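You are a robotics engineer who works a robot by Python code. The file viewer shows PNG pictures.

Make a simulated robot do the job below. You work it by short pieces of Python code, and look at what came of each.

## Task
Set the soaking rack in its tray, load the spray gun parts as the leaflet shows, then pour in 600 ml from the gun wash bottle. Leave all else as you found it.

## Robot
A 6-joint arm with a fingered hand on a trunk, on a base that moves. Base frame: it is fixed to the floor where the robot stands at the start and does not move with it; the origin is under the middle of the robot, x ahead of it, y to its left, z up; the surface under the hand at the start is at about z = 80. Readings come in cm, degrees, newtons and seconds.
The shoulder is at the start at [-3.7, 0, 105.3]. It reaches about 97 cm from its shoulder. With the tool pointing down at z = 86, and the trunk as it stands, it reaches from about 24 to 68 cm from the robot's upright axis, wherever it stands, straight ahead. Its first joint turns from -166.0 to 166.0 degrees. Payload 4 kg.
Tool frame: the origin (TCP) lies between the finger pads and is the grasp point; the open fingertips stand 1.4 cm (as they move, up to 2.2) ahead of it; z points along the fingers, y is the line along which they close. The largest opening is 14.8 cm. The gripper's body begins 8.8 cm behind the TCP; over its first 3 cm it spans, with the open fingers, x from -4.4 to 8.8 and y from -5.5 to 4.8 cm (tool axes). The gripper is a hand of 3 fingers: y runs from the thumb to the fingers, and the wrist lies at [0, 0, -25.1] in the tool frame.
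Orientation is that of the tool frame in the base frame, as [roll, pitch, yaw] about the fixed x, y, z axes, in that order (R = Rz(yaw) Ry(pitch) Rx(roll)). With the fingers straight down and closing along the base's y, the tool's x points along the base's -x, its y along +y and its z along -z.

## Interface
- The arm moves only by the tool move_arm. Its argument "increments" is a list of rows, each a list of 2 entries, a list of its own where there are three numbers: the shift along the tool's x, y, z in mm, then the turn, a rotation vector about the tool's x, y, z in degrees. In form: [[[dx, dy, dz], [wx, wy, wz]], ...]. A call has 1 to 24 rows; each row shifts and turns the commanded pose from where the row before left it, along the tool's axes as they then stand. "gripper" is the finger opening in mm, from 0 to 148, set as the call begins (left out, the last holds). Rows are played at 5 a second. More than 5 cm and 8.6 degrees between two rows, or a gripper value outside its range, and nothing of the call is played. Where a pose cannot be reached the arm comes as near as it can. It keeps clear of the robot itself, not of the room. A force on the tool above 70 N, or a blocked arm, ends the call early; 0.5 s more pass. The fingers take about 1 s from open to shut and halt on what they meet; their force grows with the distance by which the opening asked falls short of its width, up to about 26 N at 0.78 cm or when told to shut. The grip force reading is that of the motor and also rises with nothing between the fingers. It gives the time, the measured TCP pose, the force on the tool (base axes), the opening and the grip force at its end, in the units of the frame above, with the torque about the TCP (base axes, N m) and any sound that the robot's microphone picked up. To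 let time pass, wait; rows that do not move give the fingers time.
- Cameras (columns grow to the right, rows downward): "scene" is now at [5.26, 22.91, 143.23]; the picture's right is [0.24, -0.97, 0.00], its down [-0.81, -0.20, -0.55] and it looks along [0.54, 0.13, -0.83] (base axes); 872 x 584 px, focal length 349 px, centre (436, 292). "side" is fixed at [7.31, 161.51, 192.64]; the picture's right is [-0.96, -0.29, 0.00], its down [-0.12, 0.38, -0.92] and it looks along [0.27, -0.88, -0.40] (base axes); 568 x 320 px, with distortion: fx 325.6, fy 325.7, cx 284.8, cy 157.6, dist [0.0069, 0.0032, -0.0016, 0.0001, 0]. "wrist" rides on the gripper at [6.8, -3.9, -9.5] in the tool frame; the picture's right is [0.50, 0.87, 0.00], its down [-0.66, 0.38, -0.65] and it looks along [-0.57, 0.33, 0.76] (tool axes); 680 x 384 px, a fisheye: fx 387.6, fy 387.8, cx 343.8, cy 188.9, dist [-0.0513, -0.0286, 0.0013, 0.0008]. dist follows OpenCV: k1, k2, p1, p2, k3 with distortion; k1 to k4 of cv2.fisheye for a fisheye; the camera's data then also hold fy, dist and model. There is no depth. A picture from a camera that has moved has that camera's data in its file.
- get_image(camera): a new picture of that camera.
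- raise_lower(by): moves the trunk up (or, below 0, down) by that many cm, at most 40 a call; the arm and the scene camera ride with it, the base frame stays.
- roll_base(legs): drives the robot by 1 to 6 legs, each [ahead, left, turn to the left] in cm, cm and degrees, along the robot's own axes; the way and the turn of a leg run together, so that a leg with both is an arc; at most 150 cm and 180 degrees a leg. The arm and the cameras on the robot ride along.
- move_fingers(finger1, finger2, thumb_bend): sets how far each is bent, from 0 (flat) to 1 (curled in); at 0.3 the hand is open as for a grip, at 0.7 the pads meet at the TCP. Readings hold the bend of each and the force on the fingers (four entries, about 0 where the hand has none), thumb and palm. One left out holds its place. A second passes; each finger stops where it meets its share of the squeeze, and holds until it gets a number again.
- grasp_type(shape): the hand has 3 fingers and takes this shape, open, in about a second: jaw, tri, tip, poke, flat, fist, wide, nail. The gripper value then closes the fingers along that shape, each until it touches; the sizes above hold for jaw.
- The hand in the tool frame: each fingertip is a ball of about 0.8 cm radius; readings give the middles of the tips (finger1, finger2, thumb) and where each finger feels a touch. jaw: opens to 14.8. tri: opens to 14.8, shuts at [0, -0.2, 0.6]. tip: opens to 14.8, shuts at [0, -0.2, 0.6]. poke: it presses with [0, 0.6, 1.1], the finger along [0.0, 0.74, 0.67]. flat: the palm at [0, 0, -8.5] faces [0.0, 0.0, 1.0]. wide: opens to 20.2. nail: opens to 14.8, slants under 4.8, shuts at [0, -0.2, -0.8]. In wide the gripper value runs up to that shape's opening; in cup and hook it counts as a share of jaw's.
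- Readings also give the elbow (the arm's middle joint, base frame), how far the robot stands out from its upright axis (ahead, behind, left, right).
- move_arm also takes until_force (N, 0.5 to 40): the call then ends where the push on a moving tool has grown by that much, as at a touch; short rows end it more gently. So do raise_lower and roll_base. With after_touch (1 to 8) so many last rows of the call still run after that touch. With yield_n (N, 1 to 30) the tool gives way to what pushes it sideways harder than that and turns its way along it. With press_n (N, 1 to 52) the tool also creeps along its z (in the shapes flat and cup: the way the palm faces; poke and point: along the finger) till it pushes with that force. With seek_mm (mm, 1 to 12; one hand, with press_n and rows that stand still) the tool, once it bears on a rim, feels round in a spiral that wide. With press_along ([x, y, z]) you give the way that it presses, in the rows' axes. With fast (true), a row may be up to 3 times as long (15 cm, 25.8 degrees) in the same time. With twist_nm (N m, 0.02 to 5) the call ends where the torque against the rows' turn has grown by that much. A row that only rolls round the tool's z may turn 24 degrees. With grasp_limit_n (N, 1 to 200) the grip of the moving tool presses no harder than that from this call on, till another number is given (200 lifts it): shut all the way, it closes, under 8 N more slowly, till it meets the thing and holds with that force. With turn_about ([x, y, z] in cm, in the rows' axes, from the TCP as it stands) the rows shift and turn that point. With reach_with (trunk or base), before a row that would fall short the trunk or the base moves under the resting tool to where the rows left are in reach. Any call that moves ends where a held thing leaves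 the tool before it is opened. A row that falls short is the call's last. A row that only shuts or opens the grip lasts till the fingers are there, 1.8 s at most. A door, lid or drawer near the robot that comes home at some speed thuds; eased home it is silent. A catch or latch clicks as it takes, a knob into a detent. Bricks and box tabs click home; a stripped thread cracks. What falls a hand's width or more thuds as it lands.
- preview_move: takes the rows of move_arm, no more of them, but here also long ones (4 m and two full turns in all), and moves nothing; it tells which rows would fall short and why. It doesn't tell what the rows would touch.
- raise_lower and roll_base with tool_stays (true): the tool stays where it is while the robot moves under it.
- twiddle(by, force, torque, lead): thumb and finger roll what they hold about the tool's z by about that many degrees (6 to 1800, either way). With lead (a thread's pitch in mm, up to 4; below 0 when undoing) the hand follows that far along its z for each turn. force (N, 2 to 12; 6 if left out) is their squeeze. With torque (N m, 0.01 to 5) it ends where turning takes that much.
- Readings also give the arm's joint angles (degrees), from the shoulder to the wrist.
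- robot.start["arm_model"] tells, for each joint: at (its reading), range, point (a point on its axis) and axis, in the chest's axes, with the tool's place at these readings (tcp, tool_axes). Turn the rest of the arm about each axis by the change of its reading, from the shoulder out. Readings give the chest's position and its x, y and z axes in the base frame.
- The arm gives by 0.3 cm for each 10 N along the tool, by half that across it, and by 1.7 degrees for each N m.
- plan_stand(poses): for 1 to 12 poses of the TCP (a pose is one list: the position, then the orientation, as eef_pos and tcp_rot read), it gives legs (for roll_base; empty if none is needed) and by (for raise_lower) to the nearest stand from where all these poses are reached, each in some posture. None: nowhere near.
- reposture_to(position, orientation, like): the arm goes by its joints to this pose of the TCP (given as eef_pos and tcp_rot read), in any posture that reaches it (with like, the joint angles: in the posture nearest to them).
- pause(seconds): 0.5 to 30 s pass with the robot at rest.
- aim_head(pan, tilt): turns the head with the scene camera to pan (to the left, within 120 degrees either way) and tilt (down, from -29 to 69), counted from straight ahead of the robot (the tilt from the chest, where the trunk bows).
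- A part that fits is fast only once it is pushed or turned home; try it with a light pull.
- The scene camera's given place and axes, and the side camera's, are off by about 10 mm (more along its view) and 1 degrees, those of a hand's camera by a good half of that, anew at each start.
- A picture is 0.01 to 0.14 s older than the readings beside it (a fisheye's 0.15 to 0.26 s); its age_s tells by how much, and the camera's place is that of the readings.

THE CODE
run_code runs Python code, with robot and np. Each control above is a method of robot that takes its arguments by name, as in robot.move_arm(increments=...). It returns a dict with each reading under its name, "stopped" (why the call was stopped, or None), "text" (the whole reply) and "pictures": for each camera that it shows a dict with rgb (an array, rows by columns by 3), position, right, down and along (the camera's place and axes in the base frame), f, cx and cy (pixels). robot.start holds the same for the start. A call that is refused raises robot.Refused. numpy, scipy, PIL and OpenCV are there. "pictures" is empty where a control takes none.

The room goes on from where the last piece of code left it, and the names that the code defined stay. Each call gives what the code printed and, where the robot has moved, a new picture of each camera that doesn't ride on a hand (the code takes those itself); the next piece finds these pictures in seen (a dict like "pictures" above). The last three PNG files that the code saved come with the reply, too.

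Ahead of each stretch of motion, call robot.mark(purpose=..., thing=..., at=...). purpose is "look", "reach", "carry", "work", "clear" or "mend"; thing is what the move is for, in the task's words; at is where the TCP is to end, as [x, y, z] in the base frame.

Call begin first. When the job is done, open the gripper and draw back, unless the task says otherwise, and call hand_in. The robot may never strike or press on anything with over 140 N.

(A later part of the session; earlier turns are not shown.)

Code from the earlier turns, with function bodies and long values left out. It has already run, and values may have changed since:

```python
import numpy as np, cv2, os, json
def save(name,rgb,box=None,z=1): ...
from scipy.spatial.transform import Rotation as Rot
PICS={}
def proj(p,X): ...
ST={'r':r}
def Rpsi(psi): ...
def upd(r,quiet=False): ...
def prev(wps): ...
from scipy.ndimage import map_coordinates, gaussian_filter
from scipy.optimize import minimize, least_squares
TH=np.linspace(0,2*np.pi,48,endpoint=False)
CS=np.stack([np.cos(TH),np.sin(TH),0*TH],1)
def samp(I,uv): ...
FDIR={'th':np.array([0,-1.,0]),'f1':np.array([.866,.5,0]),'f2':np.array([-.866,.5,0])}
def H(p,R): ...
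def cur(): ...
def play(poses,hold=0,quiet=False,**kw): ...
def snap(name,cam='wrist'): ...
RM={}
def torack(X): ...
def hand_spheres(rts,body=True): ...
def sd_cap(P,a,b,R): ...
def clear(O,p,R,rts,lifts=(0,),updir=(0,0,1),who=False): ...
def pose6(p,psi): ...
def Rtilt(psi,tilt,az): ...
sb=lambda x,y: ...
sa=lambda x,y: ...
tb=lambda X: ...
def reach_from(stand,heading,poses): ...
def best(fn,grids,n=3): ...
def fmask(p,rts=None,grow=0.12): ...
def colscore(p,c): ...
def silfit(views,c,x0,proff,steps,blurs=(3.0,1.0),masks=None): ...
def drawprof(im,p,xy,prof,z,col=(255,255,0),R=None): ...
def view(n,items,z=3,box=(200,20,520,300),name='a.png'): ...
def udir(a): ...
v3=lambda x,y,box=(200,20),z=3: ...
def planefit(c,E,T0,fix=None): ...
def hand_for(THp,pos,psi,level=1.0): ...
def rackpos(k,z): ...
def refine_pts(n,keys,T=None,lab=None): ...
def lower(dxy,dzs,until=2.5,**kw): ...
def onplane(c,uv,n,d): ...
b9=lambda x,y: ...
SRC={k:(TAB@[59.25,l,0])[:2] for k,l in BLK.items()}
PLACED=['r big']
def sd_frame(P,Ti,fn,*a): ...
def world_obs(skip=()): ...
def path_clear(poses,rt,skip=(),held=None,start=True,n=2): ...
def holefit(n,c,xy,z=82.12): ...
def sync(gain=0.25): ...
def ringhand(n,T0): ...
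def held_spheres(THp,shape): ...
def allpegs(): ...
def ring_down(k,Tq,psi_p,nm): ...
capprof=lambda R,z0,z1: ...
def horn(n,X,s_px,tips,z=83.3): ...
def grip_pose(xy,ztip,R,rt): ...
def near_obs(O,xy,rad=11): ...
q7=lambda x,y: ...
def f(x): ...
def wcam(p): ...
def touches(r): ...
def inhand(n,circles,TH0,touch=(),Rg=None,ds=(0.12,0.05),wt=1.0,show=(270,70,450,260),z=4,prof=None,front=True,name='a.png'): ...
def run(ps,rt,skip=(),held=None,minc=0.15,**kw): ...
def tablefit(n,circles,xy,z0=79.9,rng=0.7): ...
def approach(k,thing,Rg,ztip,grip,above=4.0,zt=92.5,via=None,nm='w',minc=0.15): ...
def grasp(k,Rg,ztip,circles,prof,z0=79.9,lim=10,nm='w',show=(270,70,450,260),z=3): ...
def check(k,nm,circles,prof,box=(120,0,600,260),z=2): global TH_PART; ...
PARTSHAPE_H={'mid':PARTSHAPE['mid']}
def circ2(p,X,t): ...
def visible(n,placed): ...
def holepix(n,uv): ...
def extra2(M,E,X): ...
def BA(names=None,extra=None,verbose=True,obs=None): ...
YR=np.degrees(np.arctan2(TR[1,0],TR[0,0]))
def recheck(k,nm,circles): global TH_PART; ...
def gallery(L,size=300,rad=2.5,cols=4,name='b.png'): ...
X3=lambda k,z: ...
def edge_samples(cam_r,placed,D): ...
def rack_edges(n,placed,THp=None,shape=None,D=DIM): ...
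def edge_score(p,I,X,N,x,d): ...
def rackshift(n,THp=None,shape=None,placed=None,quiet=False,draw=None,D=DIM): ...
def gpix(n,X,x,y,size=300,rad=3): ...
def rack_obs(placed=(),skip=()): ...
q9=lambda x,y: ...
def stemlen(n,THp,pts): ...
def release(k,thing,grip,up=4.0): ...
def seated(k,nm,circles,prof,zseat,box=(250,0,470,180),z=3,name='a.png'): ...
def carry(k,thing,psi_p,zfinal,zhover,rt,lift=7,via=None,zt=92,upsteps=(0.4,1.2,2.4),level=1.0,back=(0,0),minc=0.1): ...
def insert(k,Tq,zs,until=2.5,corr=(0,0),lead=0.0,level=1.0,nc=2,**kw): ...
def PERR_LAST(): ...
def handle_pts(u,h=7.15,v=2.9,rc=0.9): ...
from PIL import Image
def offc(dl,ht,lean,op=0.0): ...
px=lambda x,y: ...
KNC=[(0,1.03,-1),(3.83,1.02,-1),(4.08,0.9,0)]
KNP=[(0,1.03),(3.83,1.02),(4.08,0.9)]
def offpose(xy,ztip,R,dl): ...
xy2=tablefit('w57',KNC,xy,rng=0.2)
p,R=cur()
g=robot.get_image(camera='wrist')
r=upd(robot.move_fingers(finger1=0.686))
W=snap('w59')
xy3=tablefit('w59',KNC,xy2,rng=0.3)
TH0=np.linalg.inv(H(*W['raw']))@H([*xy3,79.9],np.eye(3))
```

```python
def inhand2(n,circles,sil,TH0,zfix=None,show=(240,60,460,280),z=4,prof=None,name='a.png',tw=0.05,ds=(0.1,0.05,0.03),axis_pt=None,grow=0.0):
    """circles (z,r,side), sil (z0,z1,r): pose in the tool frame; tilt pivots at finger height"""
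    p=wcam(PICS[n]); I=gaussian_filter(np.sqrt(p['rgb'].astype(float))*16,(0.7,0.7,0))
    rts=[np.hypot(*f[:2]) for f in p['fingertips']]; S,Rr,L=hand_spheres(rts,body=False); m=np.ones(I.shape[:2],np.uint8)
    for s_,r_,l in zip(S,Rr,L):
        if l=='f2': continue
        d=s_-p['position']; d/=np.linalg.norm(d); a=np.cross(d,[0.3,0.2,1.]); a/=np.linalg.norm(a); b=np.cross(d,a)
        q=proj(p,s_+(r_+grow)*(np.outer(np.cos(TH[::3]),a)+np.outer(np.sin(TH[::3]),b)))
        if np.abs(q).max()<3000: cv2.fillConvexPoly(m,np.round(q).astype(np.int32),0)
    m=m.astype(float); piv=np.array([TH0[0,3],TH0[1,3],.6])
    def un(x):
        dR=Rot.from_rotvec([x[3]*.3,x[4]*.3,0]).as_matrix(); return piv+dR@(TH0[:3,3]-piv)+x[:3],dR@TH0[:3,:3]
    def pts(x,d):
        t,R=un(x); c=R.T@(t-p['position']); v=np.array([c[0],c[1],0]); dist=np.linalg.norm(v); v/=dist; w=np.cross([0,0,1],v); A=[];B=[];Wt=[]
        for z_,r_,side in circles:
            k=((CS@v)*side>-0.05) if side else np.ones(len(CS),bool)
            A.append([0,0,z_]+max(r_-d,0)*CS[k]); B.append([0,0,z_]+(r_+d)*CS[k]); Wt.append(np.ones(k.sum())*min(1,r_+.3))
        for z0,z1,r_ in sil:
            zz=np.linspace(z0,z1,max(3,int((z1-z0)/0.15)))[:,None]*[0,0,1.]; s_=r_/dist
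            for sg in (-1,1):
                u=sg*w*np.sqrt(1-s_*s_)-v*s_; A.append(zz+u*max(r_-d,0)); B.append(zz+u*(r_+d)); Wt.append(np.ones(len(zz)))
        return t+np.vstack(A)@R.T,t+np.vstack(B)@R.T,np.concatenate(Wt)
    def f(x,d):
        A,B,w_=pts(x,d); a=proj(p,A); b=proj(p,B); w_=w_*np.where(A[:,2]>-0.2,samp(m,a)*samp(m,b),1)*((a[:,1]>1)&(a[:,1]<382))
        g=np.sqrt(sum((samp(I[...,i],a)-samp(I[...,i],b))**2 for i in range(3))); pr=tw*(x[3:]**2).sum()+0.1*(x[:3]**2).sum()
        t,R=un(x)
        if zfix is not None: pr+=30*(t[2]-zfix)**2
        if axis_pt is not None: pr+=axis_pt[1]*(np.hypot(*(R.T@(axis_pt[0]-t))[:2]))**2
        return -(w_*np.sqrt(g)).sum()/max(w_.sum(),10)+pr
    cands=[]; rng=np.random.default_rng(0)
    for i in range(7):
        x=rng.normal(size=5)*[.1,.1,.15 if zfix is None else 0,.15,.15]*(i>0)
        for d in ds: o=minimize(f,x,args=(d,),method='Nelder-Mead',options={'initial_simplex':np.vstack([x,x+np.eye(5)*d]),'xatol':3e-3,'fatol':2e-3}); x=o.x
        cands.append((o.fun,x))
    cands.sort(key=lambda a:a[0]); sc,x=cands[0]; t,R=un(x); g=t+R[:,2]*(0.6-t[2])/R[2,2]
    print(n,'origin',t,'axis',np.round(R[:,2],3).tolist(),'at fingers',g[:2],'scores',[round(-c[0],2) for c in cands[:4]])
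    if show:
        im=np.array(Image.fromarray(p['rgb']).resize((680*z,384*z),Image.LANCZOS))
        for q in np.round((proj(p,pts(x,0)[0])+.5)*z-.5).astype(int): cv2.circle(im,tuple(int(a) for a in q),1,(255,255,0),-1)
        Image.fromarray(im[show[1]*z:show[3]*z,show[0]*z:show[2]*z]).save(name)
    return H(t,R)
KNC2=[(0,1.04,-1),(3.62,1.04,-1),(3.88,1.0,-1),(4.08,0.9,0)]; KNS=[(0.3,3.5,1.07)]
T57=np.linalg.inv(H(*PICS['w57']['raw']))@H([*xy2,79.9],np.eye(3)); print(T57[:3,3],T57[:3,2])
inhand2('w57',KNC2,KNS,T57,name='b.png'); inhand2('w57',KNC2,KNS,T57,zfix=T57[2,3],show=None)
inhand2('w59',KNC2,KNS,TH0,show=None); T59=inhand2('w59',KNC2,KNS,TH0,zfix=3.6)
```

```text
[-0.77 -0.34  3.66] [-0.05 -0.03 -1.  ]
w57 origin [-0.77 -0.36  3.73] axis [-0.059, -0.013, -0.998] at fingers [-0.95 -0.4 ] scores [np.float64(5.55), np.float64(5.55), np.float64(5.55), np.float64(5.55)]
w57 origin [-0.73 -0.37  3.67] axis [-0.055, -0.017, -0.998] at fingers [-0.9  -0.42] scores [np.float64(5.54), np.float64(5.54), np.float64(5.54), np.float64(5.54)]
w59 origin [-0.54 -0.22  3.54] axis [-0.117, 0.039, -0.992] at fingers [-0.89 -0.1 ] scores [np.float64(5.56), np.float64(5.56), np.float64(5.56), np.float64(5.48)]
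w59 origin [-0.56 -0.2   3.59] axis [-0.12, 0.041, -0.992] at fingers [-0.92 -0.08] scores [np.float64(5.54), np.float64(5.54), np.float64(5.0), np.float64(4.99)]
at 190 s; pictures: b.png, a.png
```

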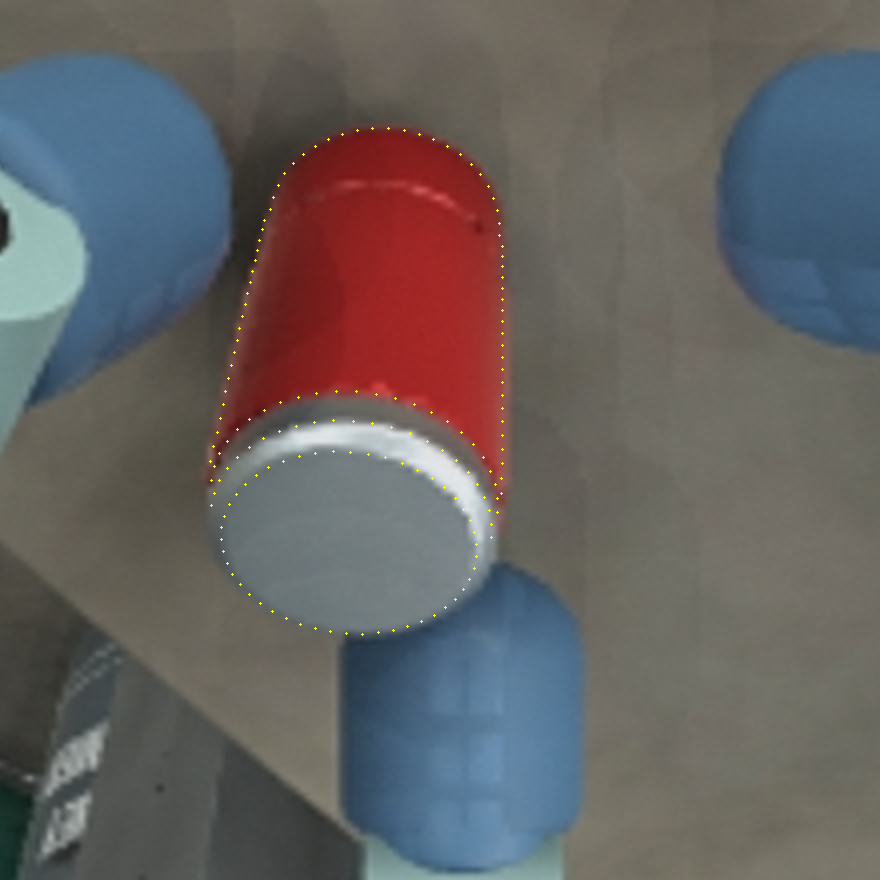

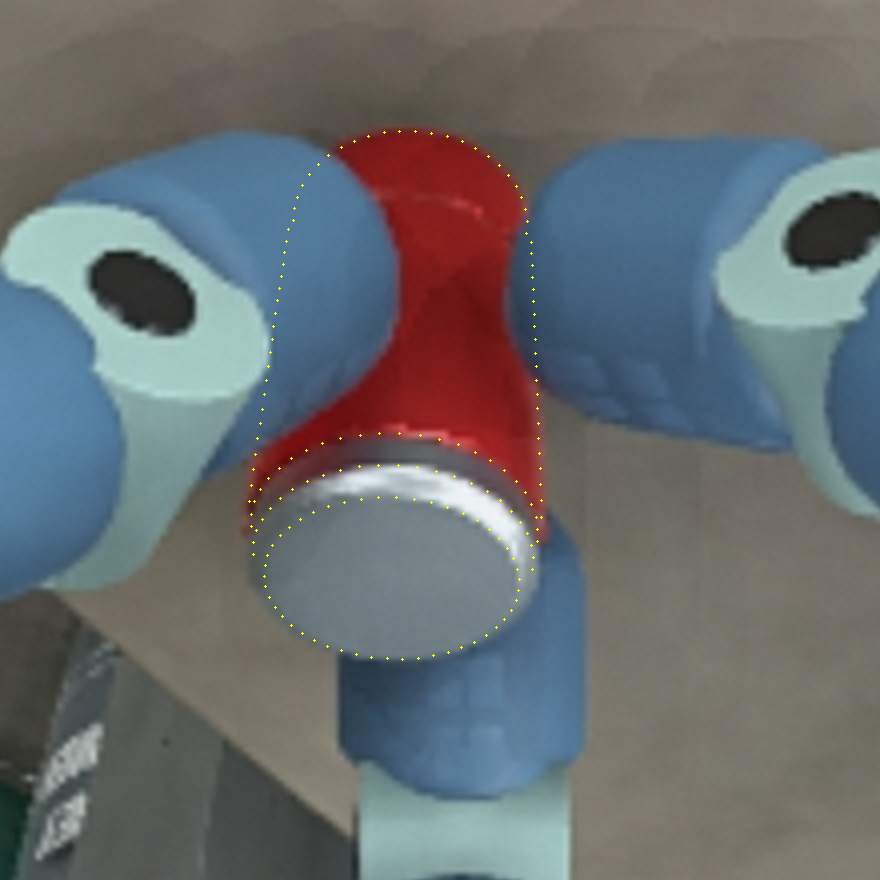

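```python
TH_PART=T59
O=world_obs(skip=['r pin']); O={k:v for k,v in O.items() if not k.startswith('src')}
def cl(psr,h,op=0,level=1.0):
    rts=[np.hypot(*f[:2])+op for f in ST['r']['fingertips']]
    return clear(O,*hand_for(TH_PART,rackpos('r pin',h),psr+YR,level),rts,(0,.5,1,1.5,2,3,4),who=True)
for psr in range(48,78,3): print(psr,cl(psr,1.1),cl(psr,1.1,.3),cl(psr,0.7),cl(psr,1.4))
```

```text
48 (-0.37, 'h+12_1', 'f2') (-0.46, 'h+12_1', 'f2') (-0.41, 'h+12_1', 'f2') (-0.33, 'h+12_1', 'f2')
51 (-0.22, 'h+12_1', 'f2') (-0.32, 'h+12_1', 'f2') (-0.26, 'h+12_1', 'f2') (-0.19, 'h+12_1', 'f2')
54 (-0.07, 'h+12_1', 'f2') (-0.17, 'h+12_1', 'f2') (-0.15, 'r sock2', 'f1') (-0.05, 'h+12_1', 'f2')
57 (0.07, 'h+12_1', 'f2') (-0.02, 'h+12_1', 'f2') (-0.14, 'r sock2', 'f1') (0.1, 'h+12_1', 'f2')
60 (0.22, 'h+12_1', 'f2') (0.09, 'r sock2', 'f1') (-0.11, 'r sock2', 'f1') (0.24, 'h+12_1', 'f2')
63 (0.25, 'r sock2', 'f1') (0.11, 'r sock2', 'f1') (-0.07, 'r sock2', 'f1') (0.39, 'h+12_1', 'f2')
66 (0.29, 'r sock2', 'f1') (0.15, 'r sock2', 'f1') (-0.02, 'r sock2', 'f1') (0.41, 'h+12_3', 'th')
69 (0.18, 'h+12_4', 'th') (0.08, 'h+12_3', 'th') (0.04, 'r sock2', 'f1') (0.24, 'h+12_3', 'th')
72 (-0.0, 'h+12_4', 'th') (-0.11, 'h+12_3', 'th') (-0.08, 'h+12_3', 'th') (0.07, 'h+12_3', 'th')
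75 (-0.17, 'h+12_4', 'th') (-0.29, 'h+12_4', 'th') (-0.27, 'h+12_3', 'th') (-0.09, 'h+12_3', 'th')
at 190 s; pictures: none, as the robot has not moved
```

```python
def rts_now(op=0): return [np.hypot(*f[:2])+op for f in ST['r']['fingertips']]
def check2(k,nm,circles,sil,zfix=None,box=(160,0,560,300),z=3,prof=None,**kw):
    global TH_PART
    W=snap(nm); t=k.split()[1]
    TH_PART=inhand2(nm,circles,sil,TH_PART,zfix=zfix,name='b.png',**kw)
    e=rackshift(nm,TH_PART,PARTSHAPE_H[t]); Tq=H(W['raw'][0]+e,W['raw'][1])@TH_PART
    print('part at',torack(Tq[:3,3]),'target',RM[k],'axis',np.round(Tq[:3,2],3).tolist())
    view(nm,[(Tq[:3,3],prof or [c[:2] for c in circles],(255,255,0),Tq[:3,:3])]+allpegs(),z=z,box=box); return Tq
sync(); r=carry('r pin','red knob',65+YR,1.1,3.2,rts_now(),lift=9,zt=93.5,minc=0.05)
print(r['fingertips'],r['finger forces'])
Tq=check2('r pin','w60',KNC2,KNS)
```

```text
[(0.76, 'h+12_1', 'f2', np.float64(0.97)), (0.76, 'h+12_2', 'f2', np.float64(0.97))]
rows 14 clear [(0.76, 'h+12_1', 'f2'), (0.76, 'h+12_2', 'f2')]
t 193.3 p [30.33, -30.08, 87.46] psi -39.2 zax [0.079, -0.1, -0.992] F [0.0, 0.4, -0.7] T [-0.07, 0.0, 0.0] w 0.89 g 3.4 ff [0.0, 3.9, 0.1]   ['mean force: [-0.03, 0.1, -0.27]', 'touch: [-, [-1.49, 0.47, 0.73], [-0.35, -1.08, 0.7]]', "joints allow a turn about the tool's z of: [230.0, -110.0]"]
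[[1.09, 0.6, 0.6], [-1.89, 0.98, 0.77], [0.0, -1.57, 0.59]] [0.0, 3.9, 0.1, 0.0, 3.9, 0.1]
w60 origin [-0.55 -0.49  3.22] axis [0.009, 0.033, -0.999] at fingers [-0.52 -0.4 ] scores [np.float64(6.05), np.float64(5.97), np.float64(5.97), np.float64(5.96)]
w60 rack shift [-0.07 -0.07  0.14 -0.05] mean score 4.9 n 222
part at [10.34 -0.29  3.6 ] target [9.87 0.   2.18] axis [-0.052, 0.122, 0.991]
at 193 s; pictures: scene, side, b.png, a.png
```

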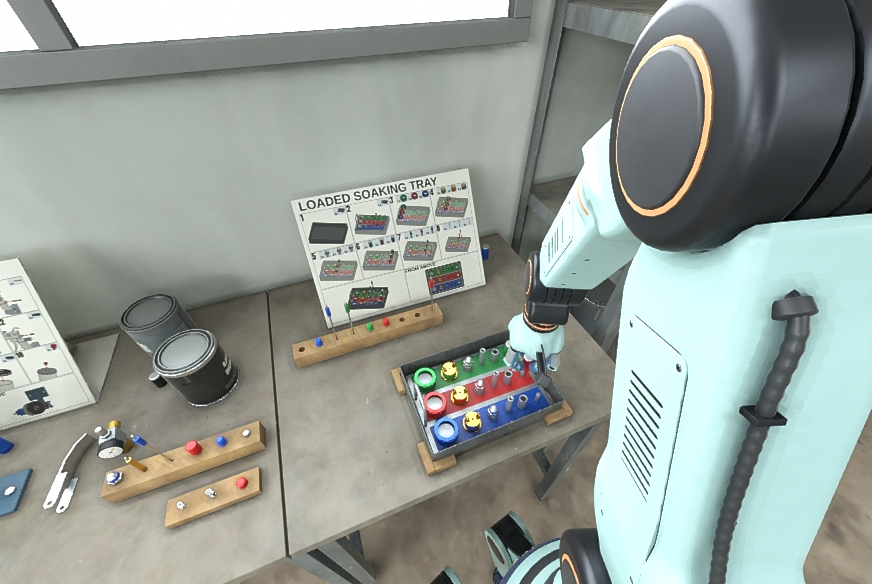

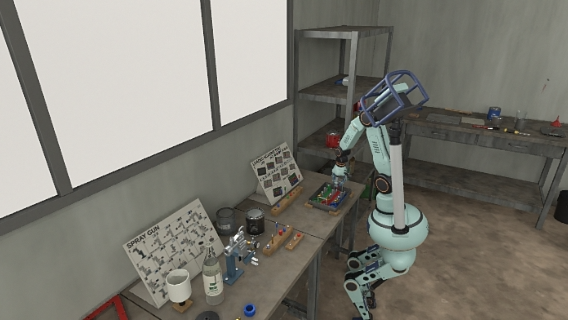

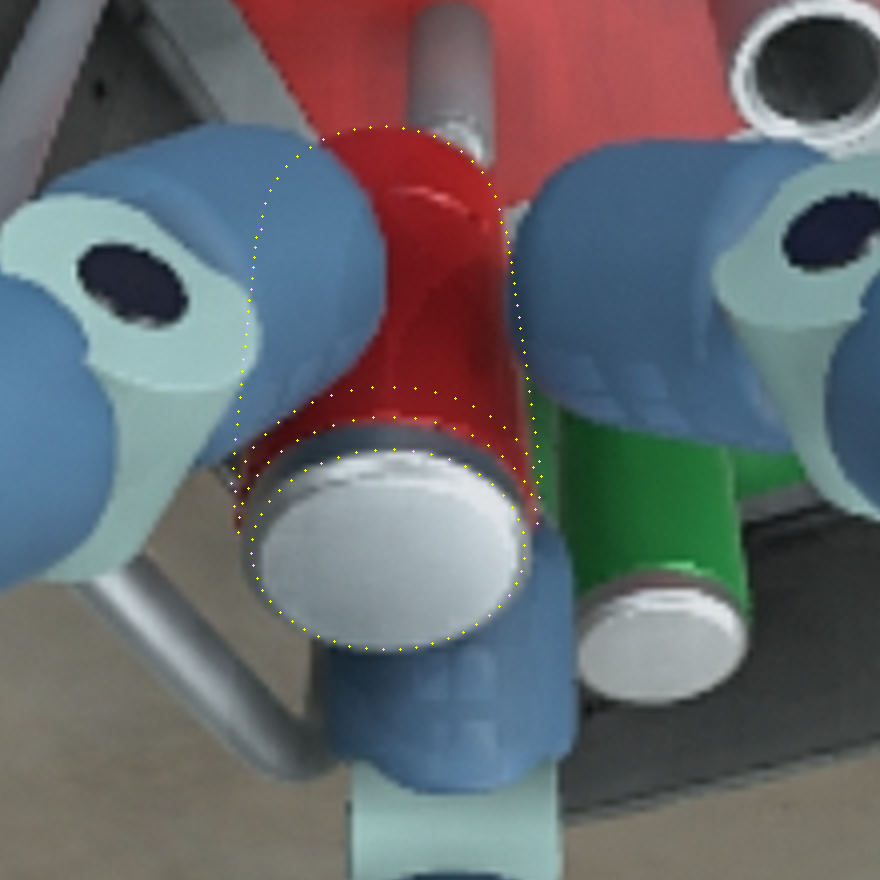

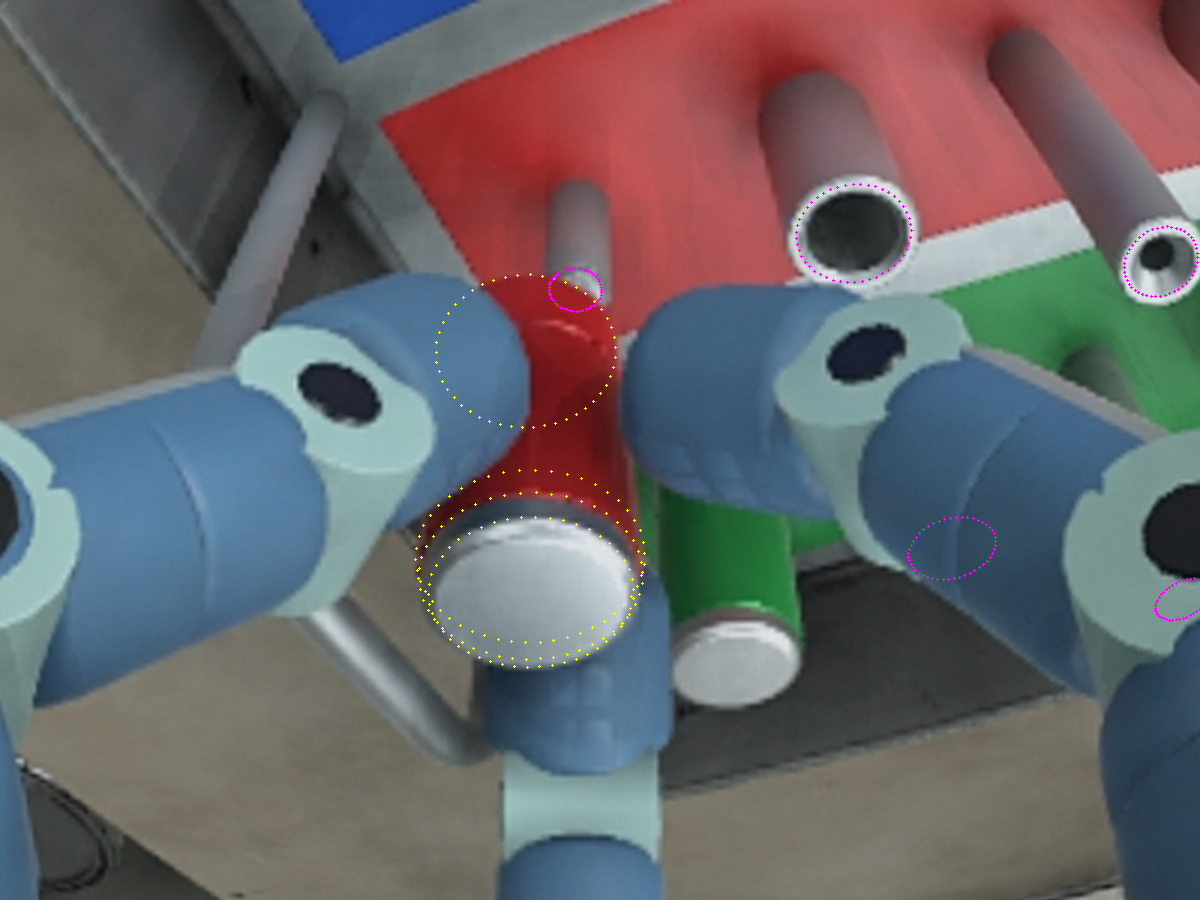

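```python
TH_PART=T59
Tq=check2('r pin','w60',KNC2,KNS,zfix=3.62,axis_pt=(np.array([-.93,-.25,.7]),5))
```

```text
w60 origin [-0.67 -0.41  3.61] axis [-0.077, 0.073, -0.994] at fingers [-0.91 -0.19] scores [np.float64(5.95), np.float64(5.95), np.float64(5.95), np.float64(5.95)]
w60 rack shift [-0.07 -0.07  0.15 -0.05] mean score 4.9 n 223
part at [10.42 -0.11  3.23] target [9.87 0.   2.18] axis [0.016, 0.055, 0.998]
at 193 s; pictures: b.png, a.png
```

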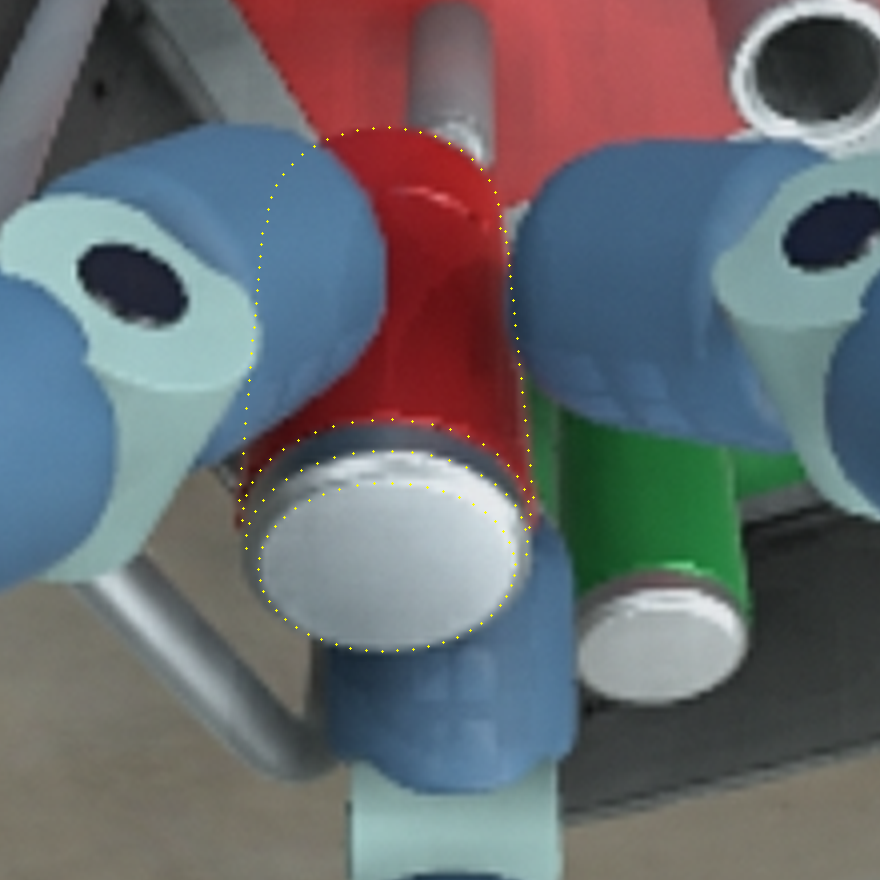

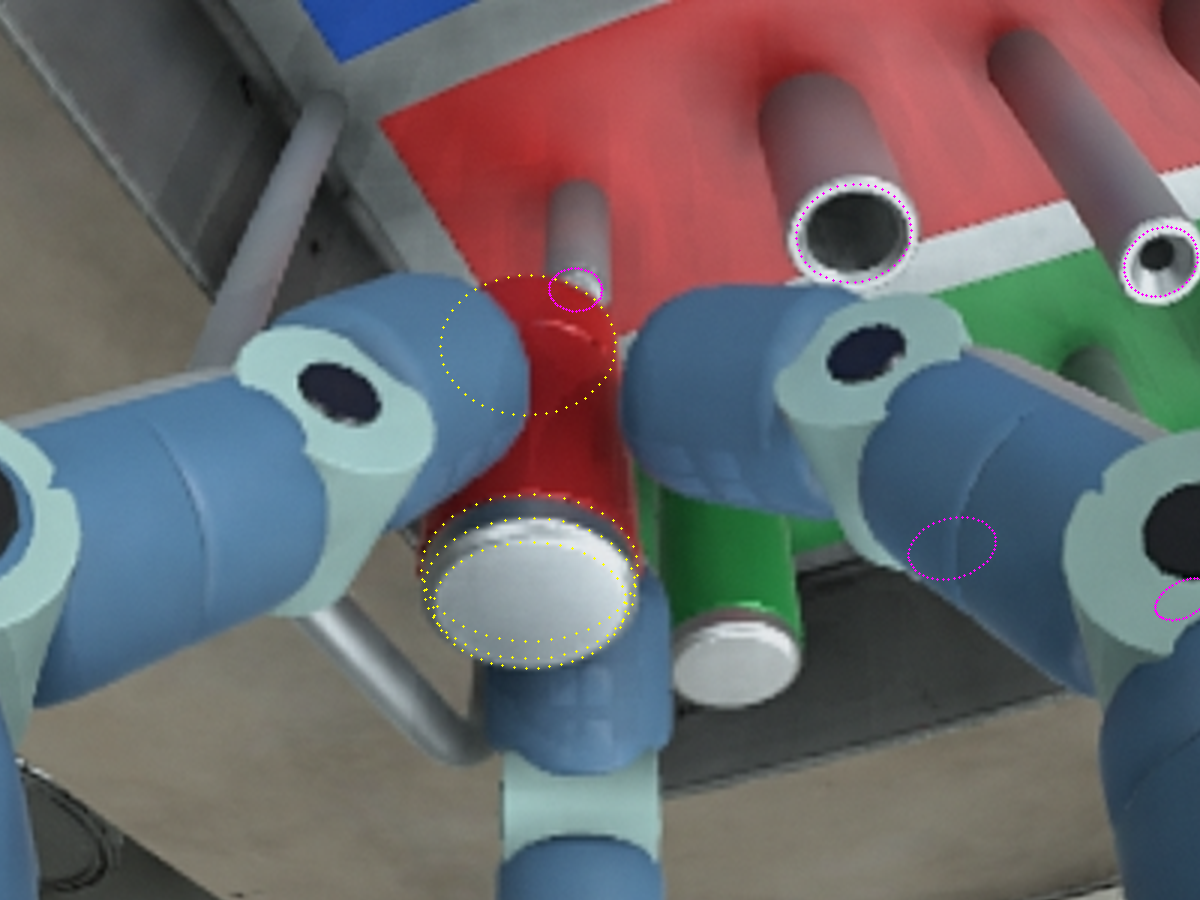

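```python
for psr in (62,65,68): print(psr,cl(psr,1.1),cl(psr,1.1,.3),cl(psr,1.1,0,.7),cl(psr,1.1,.3,.7))
zb=insert('r pin',Tq,[3.1,2.85,2.65],until=3,nc=2,hold=2)
Tq=check2('r pin','w61',KNC2,KNS,zfix=3.62,axis_pt=(np.array([-.93,-.25,.7]),5))
```

```text
62 (0.23, 'h+12_1', 'f2') (0.17, 'h+12_1', 'f2') (0.19, 'h+12_0', 'f2') (0.14, 'h+12_1', 'f2')
65 (0.29, 'h+12_4', 'th') (0.2, 'h+12_4', 'th') (0.23, 'h+12_4', 'th') (0.12, 'h+12_3', 'th')
68 (0.11, 'h+12_4', 'th') (0.01, 'h+12_3', 'th') (0.06, 'h+12_3', 'th') (-0.06, 'h+12_3', 'th')
t 194.5 p [30.51, -29.8, 87.15] psi -39.6 zax [0.096, -0.042, -0.995] F [0.3, 0.2, -0.1] T [-0.02, -0.02, -0.01] w 0.89 g 4.1 ff [0.0, 4.0, 0.1]   ['mean force: [0.04, -0.02, -0.46]', 'touch: [-, [-1.52, 0.55, 0.82], [-0.39, -1.01, 0.74]]', "joints allow a turn about the tool's z of: [240.0, -100.0]"]
part origin now 2.65
w61 origin [-0.67 -0.38  3.61] axis [-0.076, 0.065, -0.995] at fingers [-0.9  -0.18] scores [np.float64(6.13), np.float64(6.13), np.float64(6.13), np.float64(6.13)]
w61 rack shift [-0.03 -0.15  0.   -0.09] mean score 4.9 n 207
part at [9.82 0.02 2.62] target [9.87 0.   2.18] axis [-0.009, -0.006, 1.0]
at 195 s; pictures: scene, side, b.png, a.png
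```

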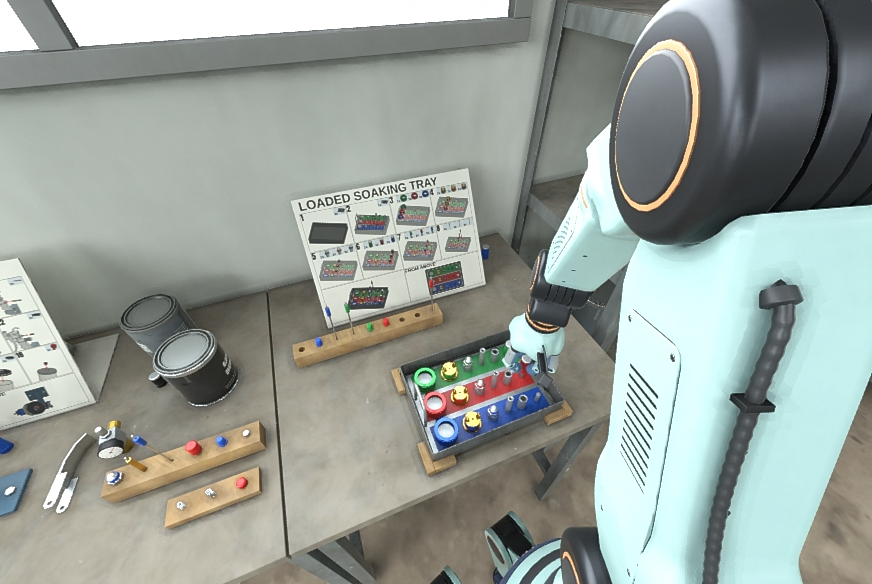

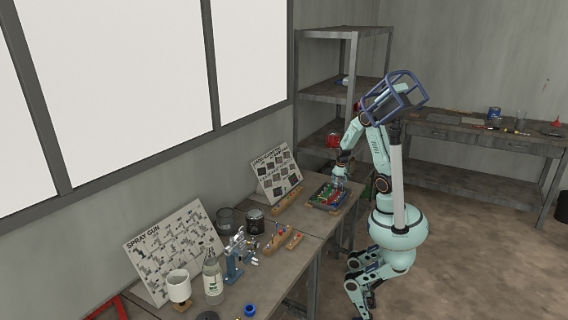

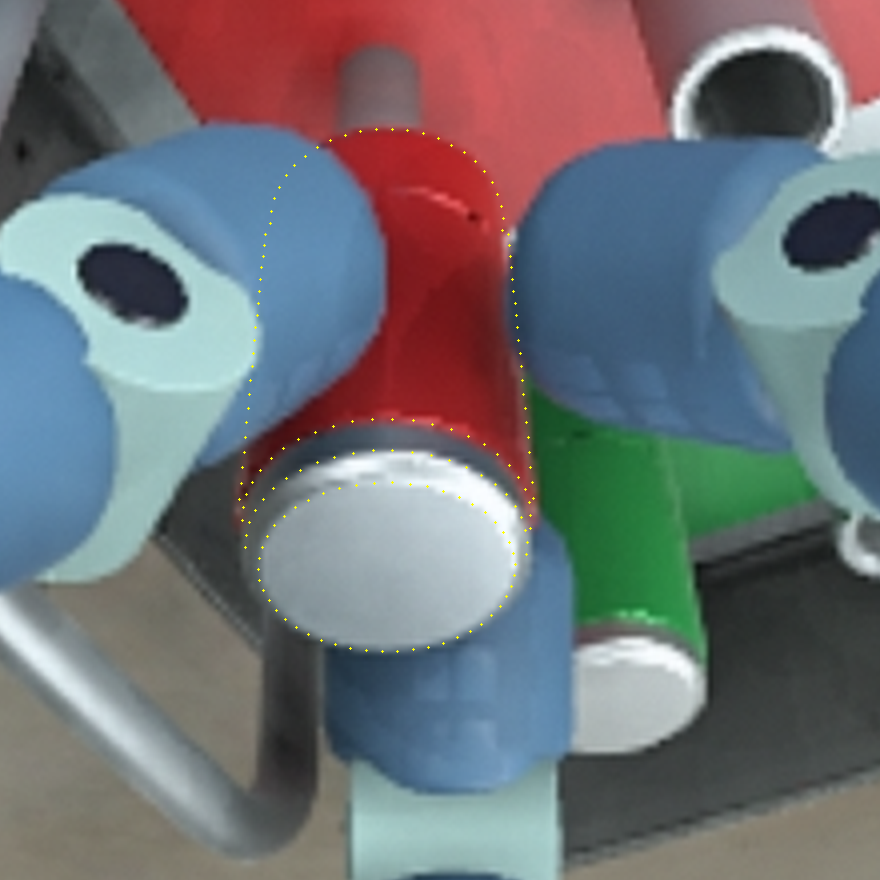

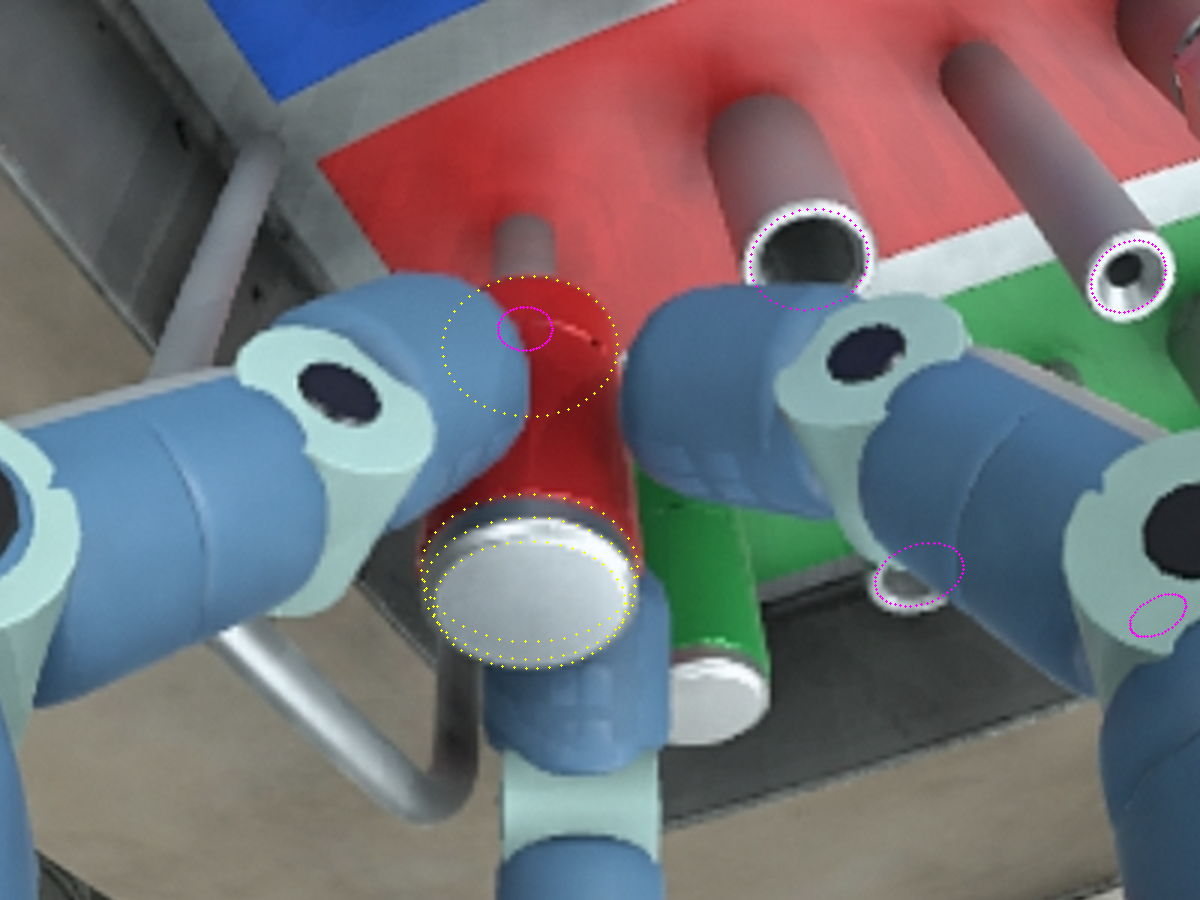

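```python
zb=insert('r pin',Tq,[2.4,2.15,1.9,1.6,1.3,1.05],until=2.0,level=0.5)
Tq=check2('r pin','w62',KNC2,KNS,zfix=3.62,axis_pt=(np.array([-.93,-.25,.7]),5),show=None)
```

```text
t 196.1 p [30.6, -29.78, 85.3] psi -39.6 zax [0.096, -0.042, -0.995] F [-0.4, 0.3, -0.3] T [0.01, 0.0, 0.03] w 0.89 g 4.6 ff [0.0, 3.9, 0.0]   ['touch: [-, [-1.5, 0.51, 0.78], [-0.36, -1.07, 0.69]]', "joints allow a turn about the tool's z of: [240.0, -100.0]"]
part origin now 1.05
w62 origin [-0.68 -0.37  3.61] axis [-0.074, 0.064, -0.995] at fingers [-0.91 -0.18] scores [np.float64(5.94), np.float64(5.94), np.float64(5.94), np.float64(5.94)]
w62 rack shift [-0.04 -0.05  0.11 -0.04] mean score 5.1 n 181
part at [9.75 0.08 1.16] target [9.87 0.   2.18] axis [-0.01, -0.004, 1.0]
at 196 s; pictures: scene, side, a.png
```

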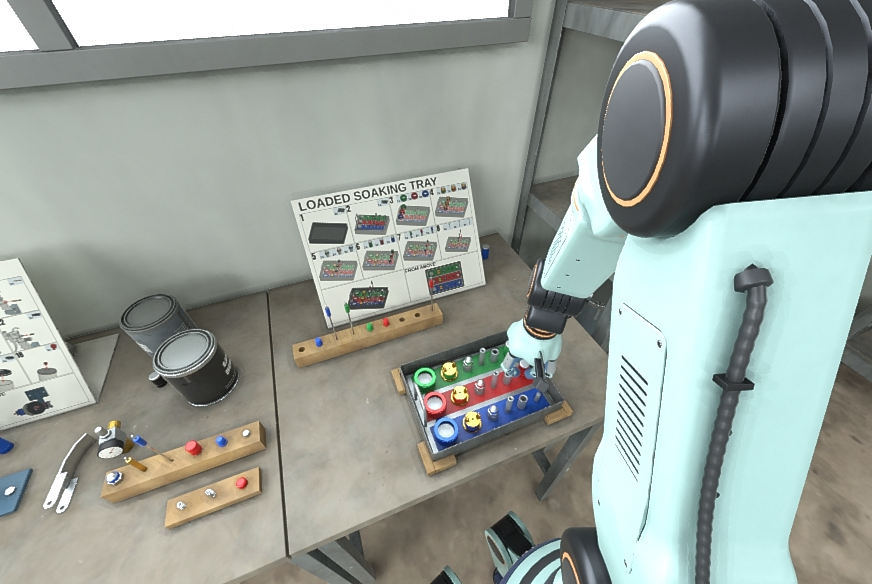

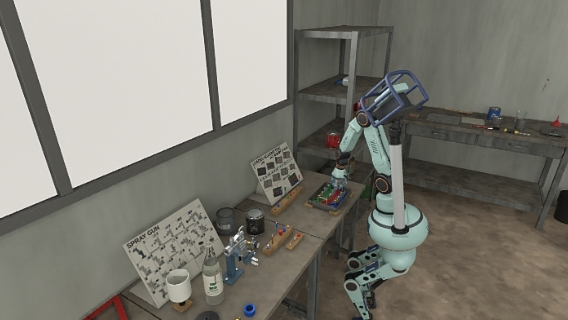

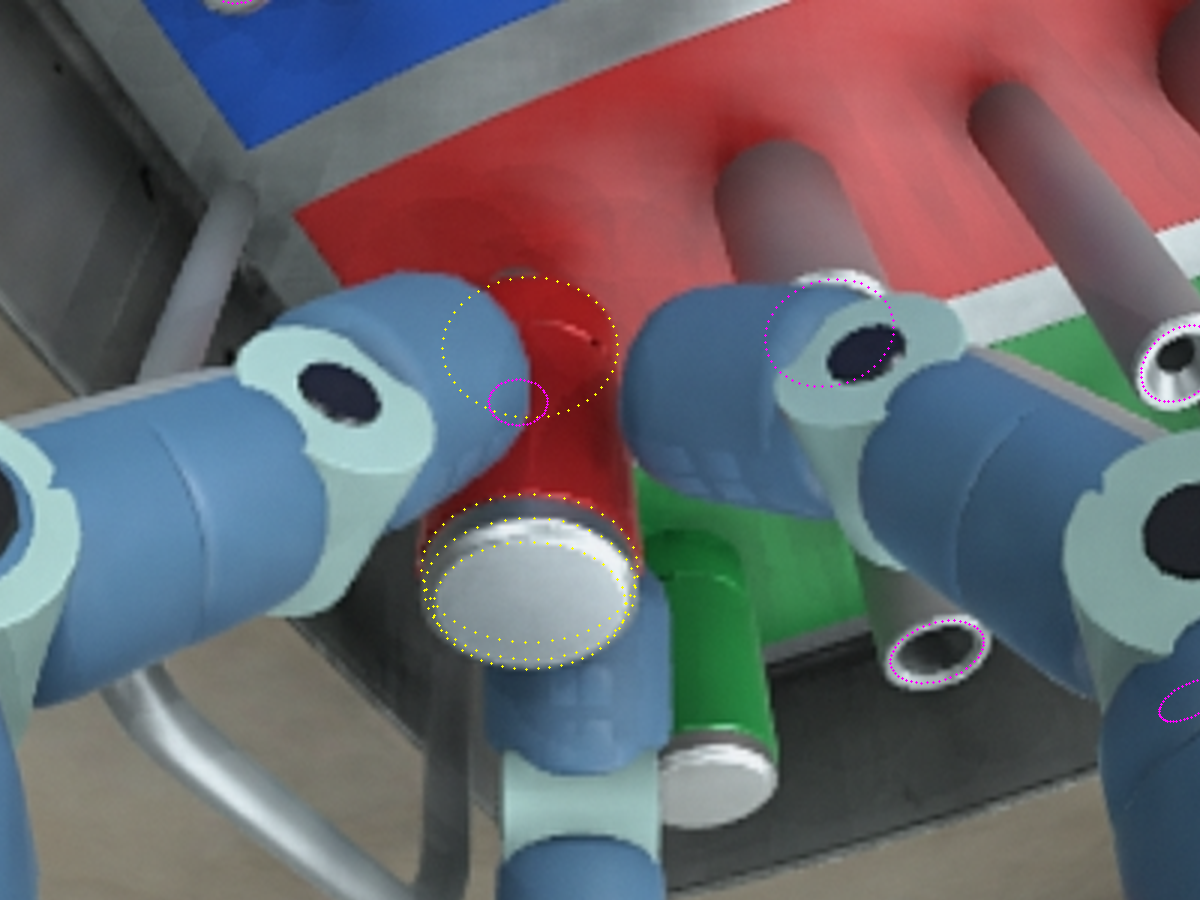

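```python
p,R=cur(); robot.mark(purpose='clear',thing='red knob',at=(p+[0,0,4]).tolist())
r=upd(robot.move_fingers(finger2=0.6,thumb_bend=0.625)); print(r['fingertips'],r['finger forces'])
r=play([(p+[0,0,z],R) for z in (0.3,1.0,2.2,3.4,4)],hold=2); PLACED.append('r pin')
seated('r pin','w63',KNC,KNP,0.0,box=(230,0,470,200),z=4)
```

```text
t 197.4 p [30.59, -29.77, 85.32] psi -39.6 zax [0.096, -0.042, -0.995] F [0.4, 0.9, -0.7] T [-0.02, 0.02, 0.03] w 1.54 g 0.0 ff [0.0, 0.0, 0.0]   ['mean force: [-0.03, 0.04, -0.05]']
[[1.09, 0.6, 0.6], [-2.42, 1.42, 0.75], [-0.1, -2.34, 0.62]] [0.0, 0.0, 0.0, 0.0, 0.0, 0.0]
t 199.0 p [30.59, -29.65, 89.4] psi -39.6 zax [0.096, -0.042, -0.995] F [0.2, 0.2, 0.5] T [-0.01, 0.01, 0.03] w 1.54 g 0.1 ff [0.0, 0.0, 0.0]   ['mean force: [-0.12, -0.03, 0.03]', "joints allow a turn about the tool's z of: [240.0, -100.0]"]
w63 rack shift [-0.04 -0.11  0.02 -0.12] mean score 5.4 n 210
found at [ 30.69 -30.9 ] moved [-0.01 -0.03] score 5.8
at 199 s; pictures: scene, side, a.png
```

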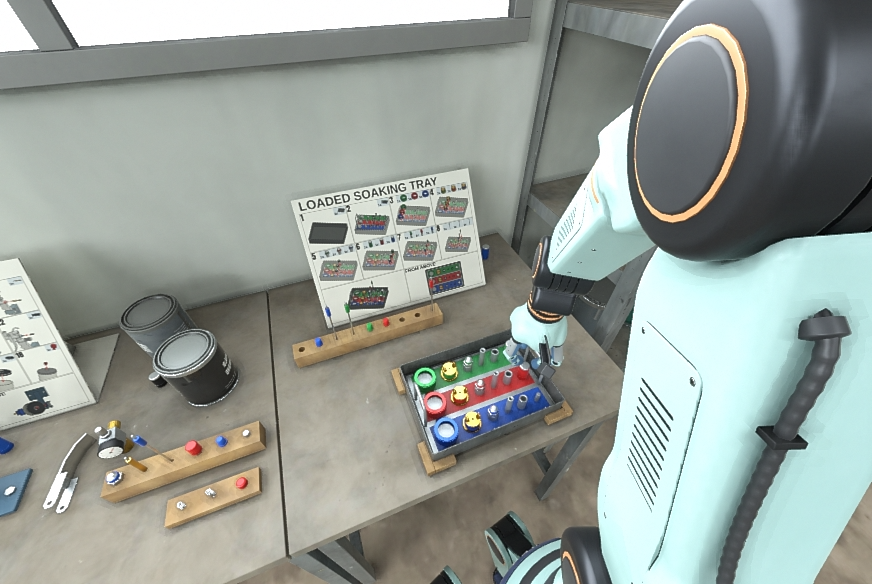

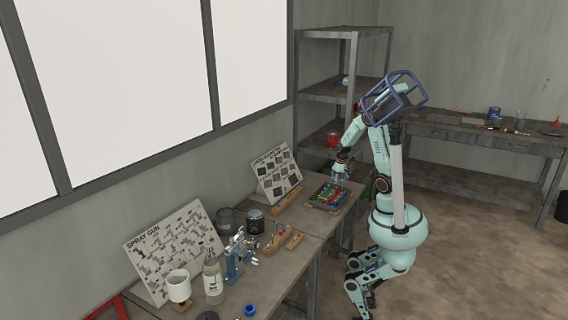

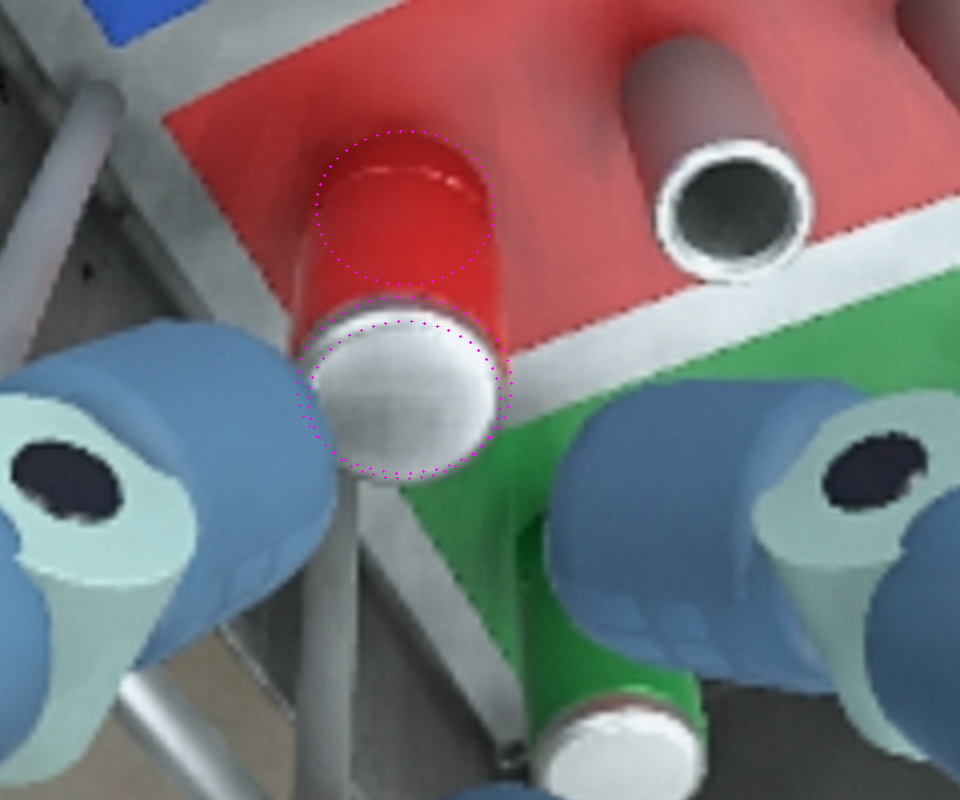

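```python
sync(); az=np.degrees(np.arctan2(-9.2+51.1,-3-65.6)); print(az)
for tl in (0,6,10,14,18):
    Rg=Rtilt(-25,tl,az); pg,_=grip_pose(SRC['b pin'],83.15,Rg,2)
    print(tl,prev([(pg+[0,0,4],Rg),(pg,Rg)])[:420])
for dx in (4,5,6,6.5):
  for tl in (0,4,8):
    Rg=Rtilt(-25,tl,az); pg,_=grip_pose(SRC['b pin'],83.15,Rg,2)
    print(dx,tl,reach_from((3.76+dx,-9.3),-0.3,[('hov',pg+[0,0,5],Rg),('grip',pg,Rg),('pin',*grip_pose(rackpos('b pin',0)[:2],84.5,Rpsi(-19),2))]))
```

```text
148.58394993117795
0 would fall short: row 1, 2 (row 1: the arm is stretched; short by 5.6 cm and 2.0 degrees; no clear posture reaches the last pose from here; it does with the base 20.0 cm ahead and 0.0 to the left; it does with the tool turned by [-5.0, -30.0, 0.0] degrees about the base axes; with reach_with the robot looks for a place from which the rows are in reach)
fingertips at the last pose, as now bent (base frame): [[65.3, -4
6 would fall short: row 1, 2 (row 1: the arm is stretched; short by 3.2 cm and 1.0 degrees; no clear posture reaches the last pose from here; it does with the base 10.0 cm ahead and 0.0 to the left; it does with the tool turned by [-5.0, -30.0, 1.0] degrees about the base axes; with reach_with the robot looks for a place from which the rows are in reach)
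fingertips at the last pose, as now bent (base frame): [[65.4, -4
10 would fall short: row 1, 2 (row 1: the arm is stretched; short by 1.4 cm and 0.0 degrees; the last pose is in reach with the trunk moved by 10.0 cm; with reach_with the robot looks for a place from which the rows are in reach)
fingertips at the last pose, as now bent (base frame): [[65.4, -49.8, 82.9], [67.9, -52.1, 83.5], [63.6, -52.4, 82.9]]
14 every row is in reach
fingertips at the last pose, as now bent (base frame): [[65.4, -49.9, 82.8], [67.9, -52.1, 83.7], [63.6, -52.4, 82.8]]
18 every row is in reach
fingertips at the last pose, as now bent (base frame): [[65.4, -49.9, 82.8], [67.9, -52.1, 83.9], [63.7, -52.4, 82.8]]
4 0 ['hov:  the arm is stretched; short by 2.5 cm and 1.0 degrees; the last pose', 'grip:  the arm is stretched; short by 2.1 cm and 1.0 degrees; no clear post', 'pin: ok']
4 4 ['hov:  the arm is stretched; short by 0.9 cm and 0.0 degrees; the last pose', 'grip:  the arm is stretched; short by 0.5 cm and 0.0 degrees; the last pose', 'pin: ok']
4 8 ['hov: ok', 'grip: ok', 'pin: ok']
5 0 ['hov:  the arm is stretched; short by 1.8 cm and 1.0 degrees; the last pose', 'grip:  the arm is stretched; short by 1.5 cm and 1.0 degrees; the last pose', 'pin: ok']
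5 4 ['hov: ok', 'grip: ok', 'pin: ok']
5 8 ['hov: ok', 'grip: ok', 'pin: ok']
6 0 ['hov:  the arm is stretched; short by 1.0 cm and 0.0 degrees; the last pose', 'grip:  the arm is stretched; short by 0.6 cm and 0.0 degrees; the last pose', 'pin: ok']
6 4 ['hov: ok', 'grip: ok', 'pin: ok']
6 8 ['hov: ok', 'grip: ok', 'pin: ok']
6.5 0 ['hov:  the arm is stretched; short by 0.6 cm and 0.0 degrees; the last pose', 'grip: ok', 'pin: ok']
6.5 4 ['hov: ok', 'grip: ok', 'pin: ok']
6.5 8 ['hov: ok', 'grip: ok', 'pin: ok']
at 199 s; pictures: scene, side
```

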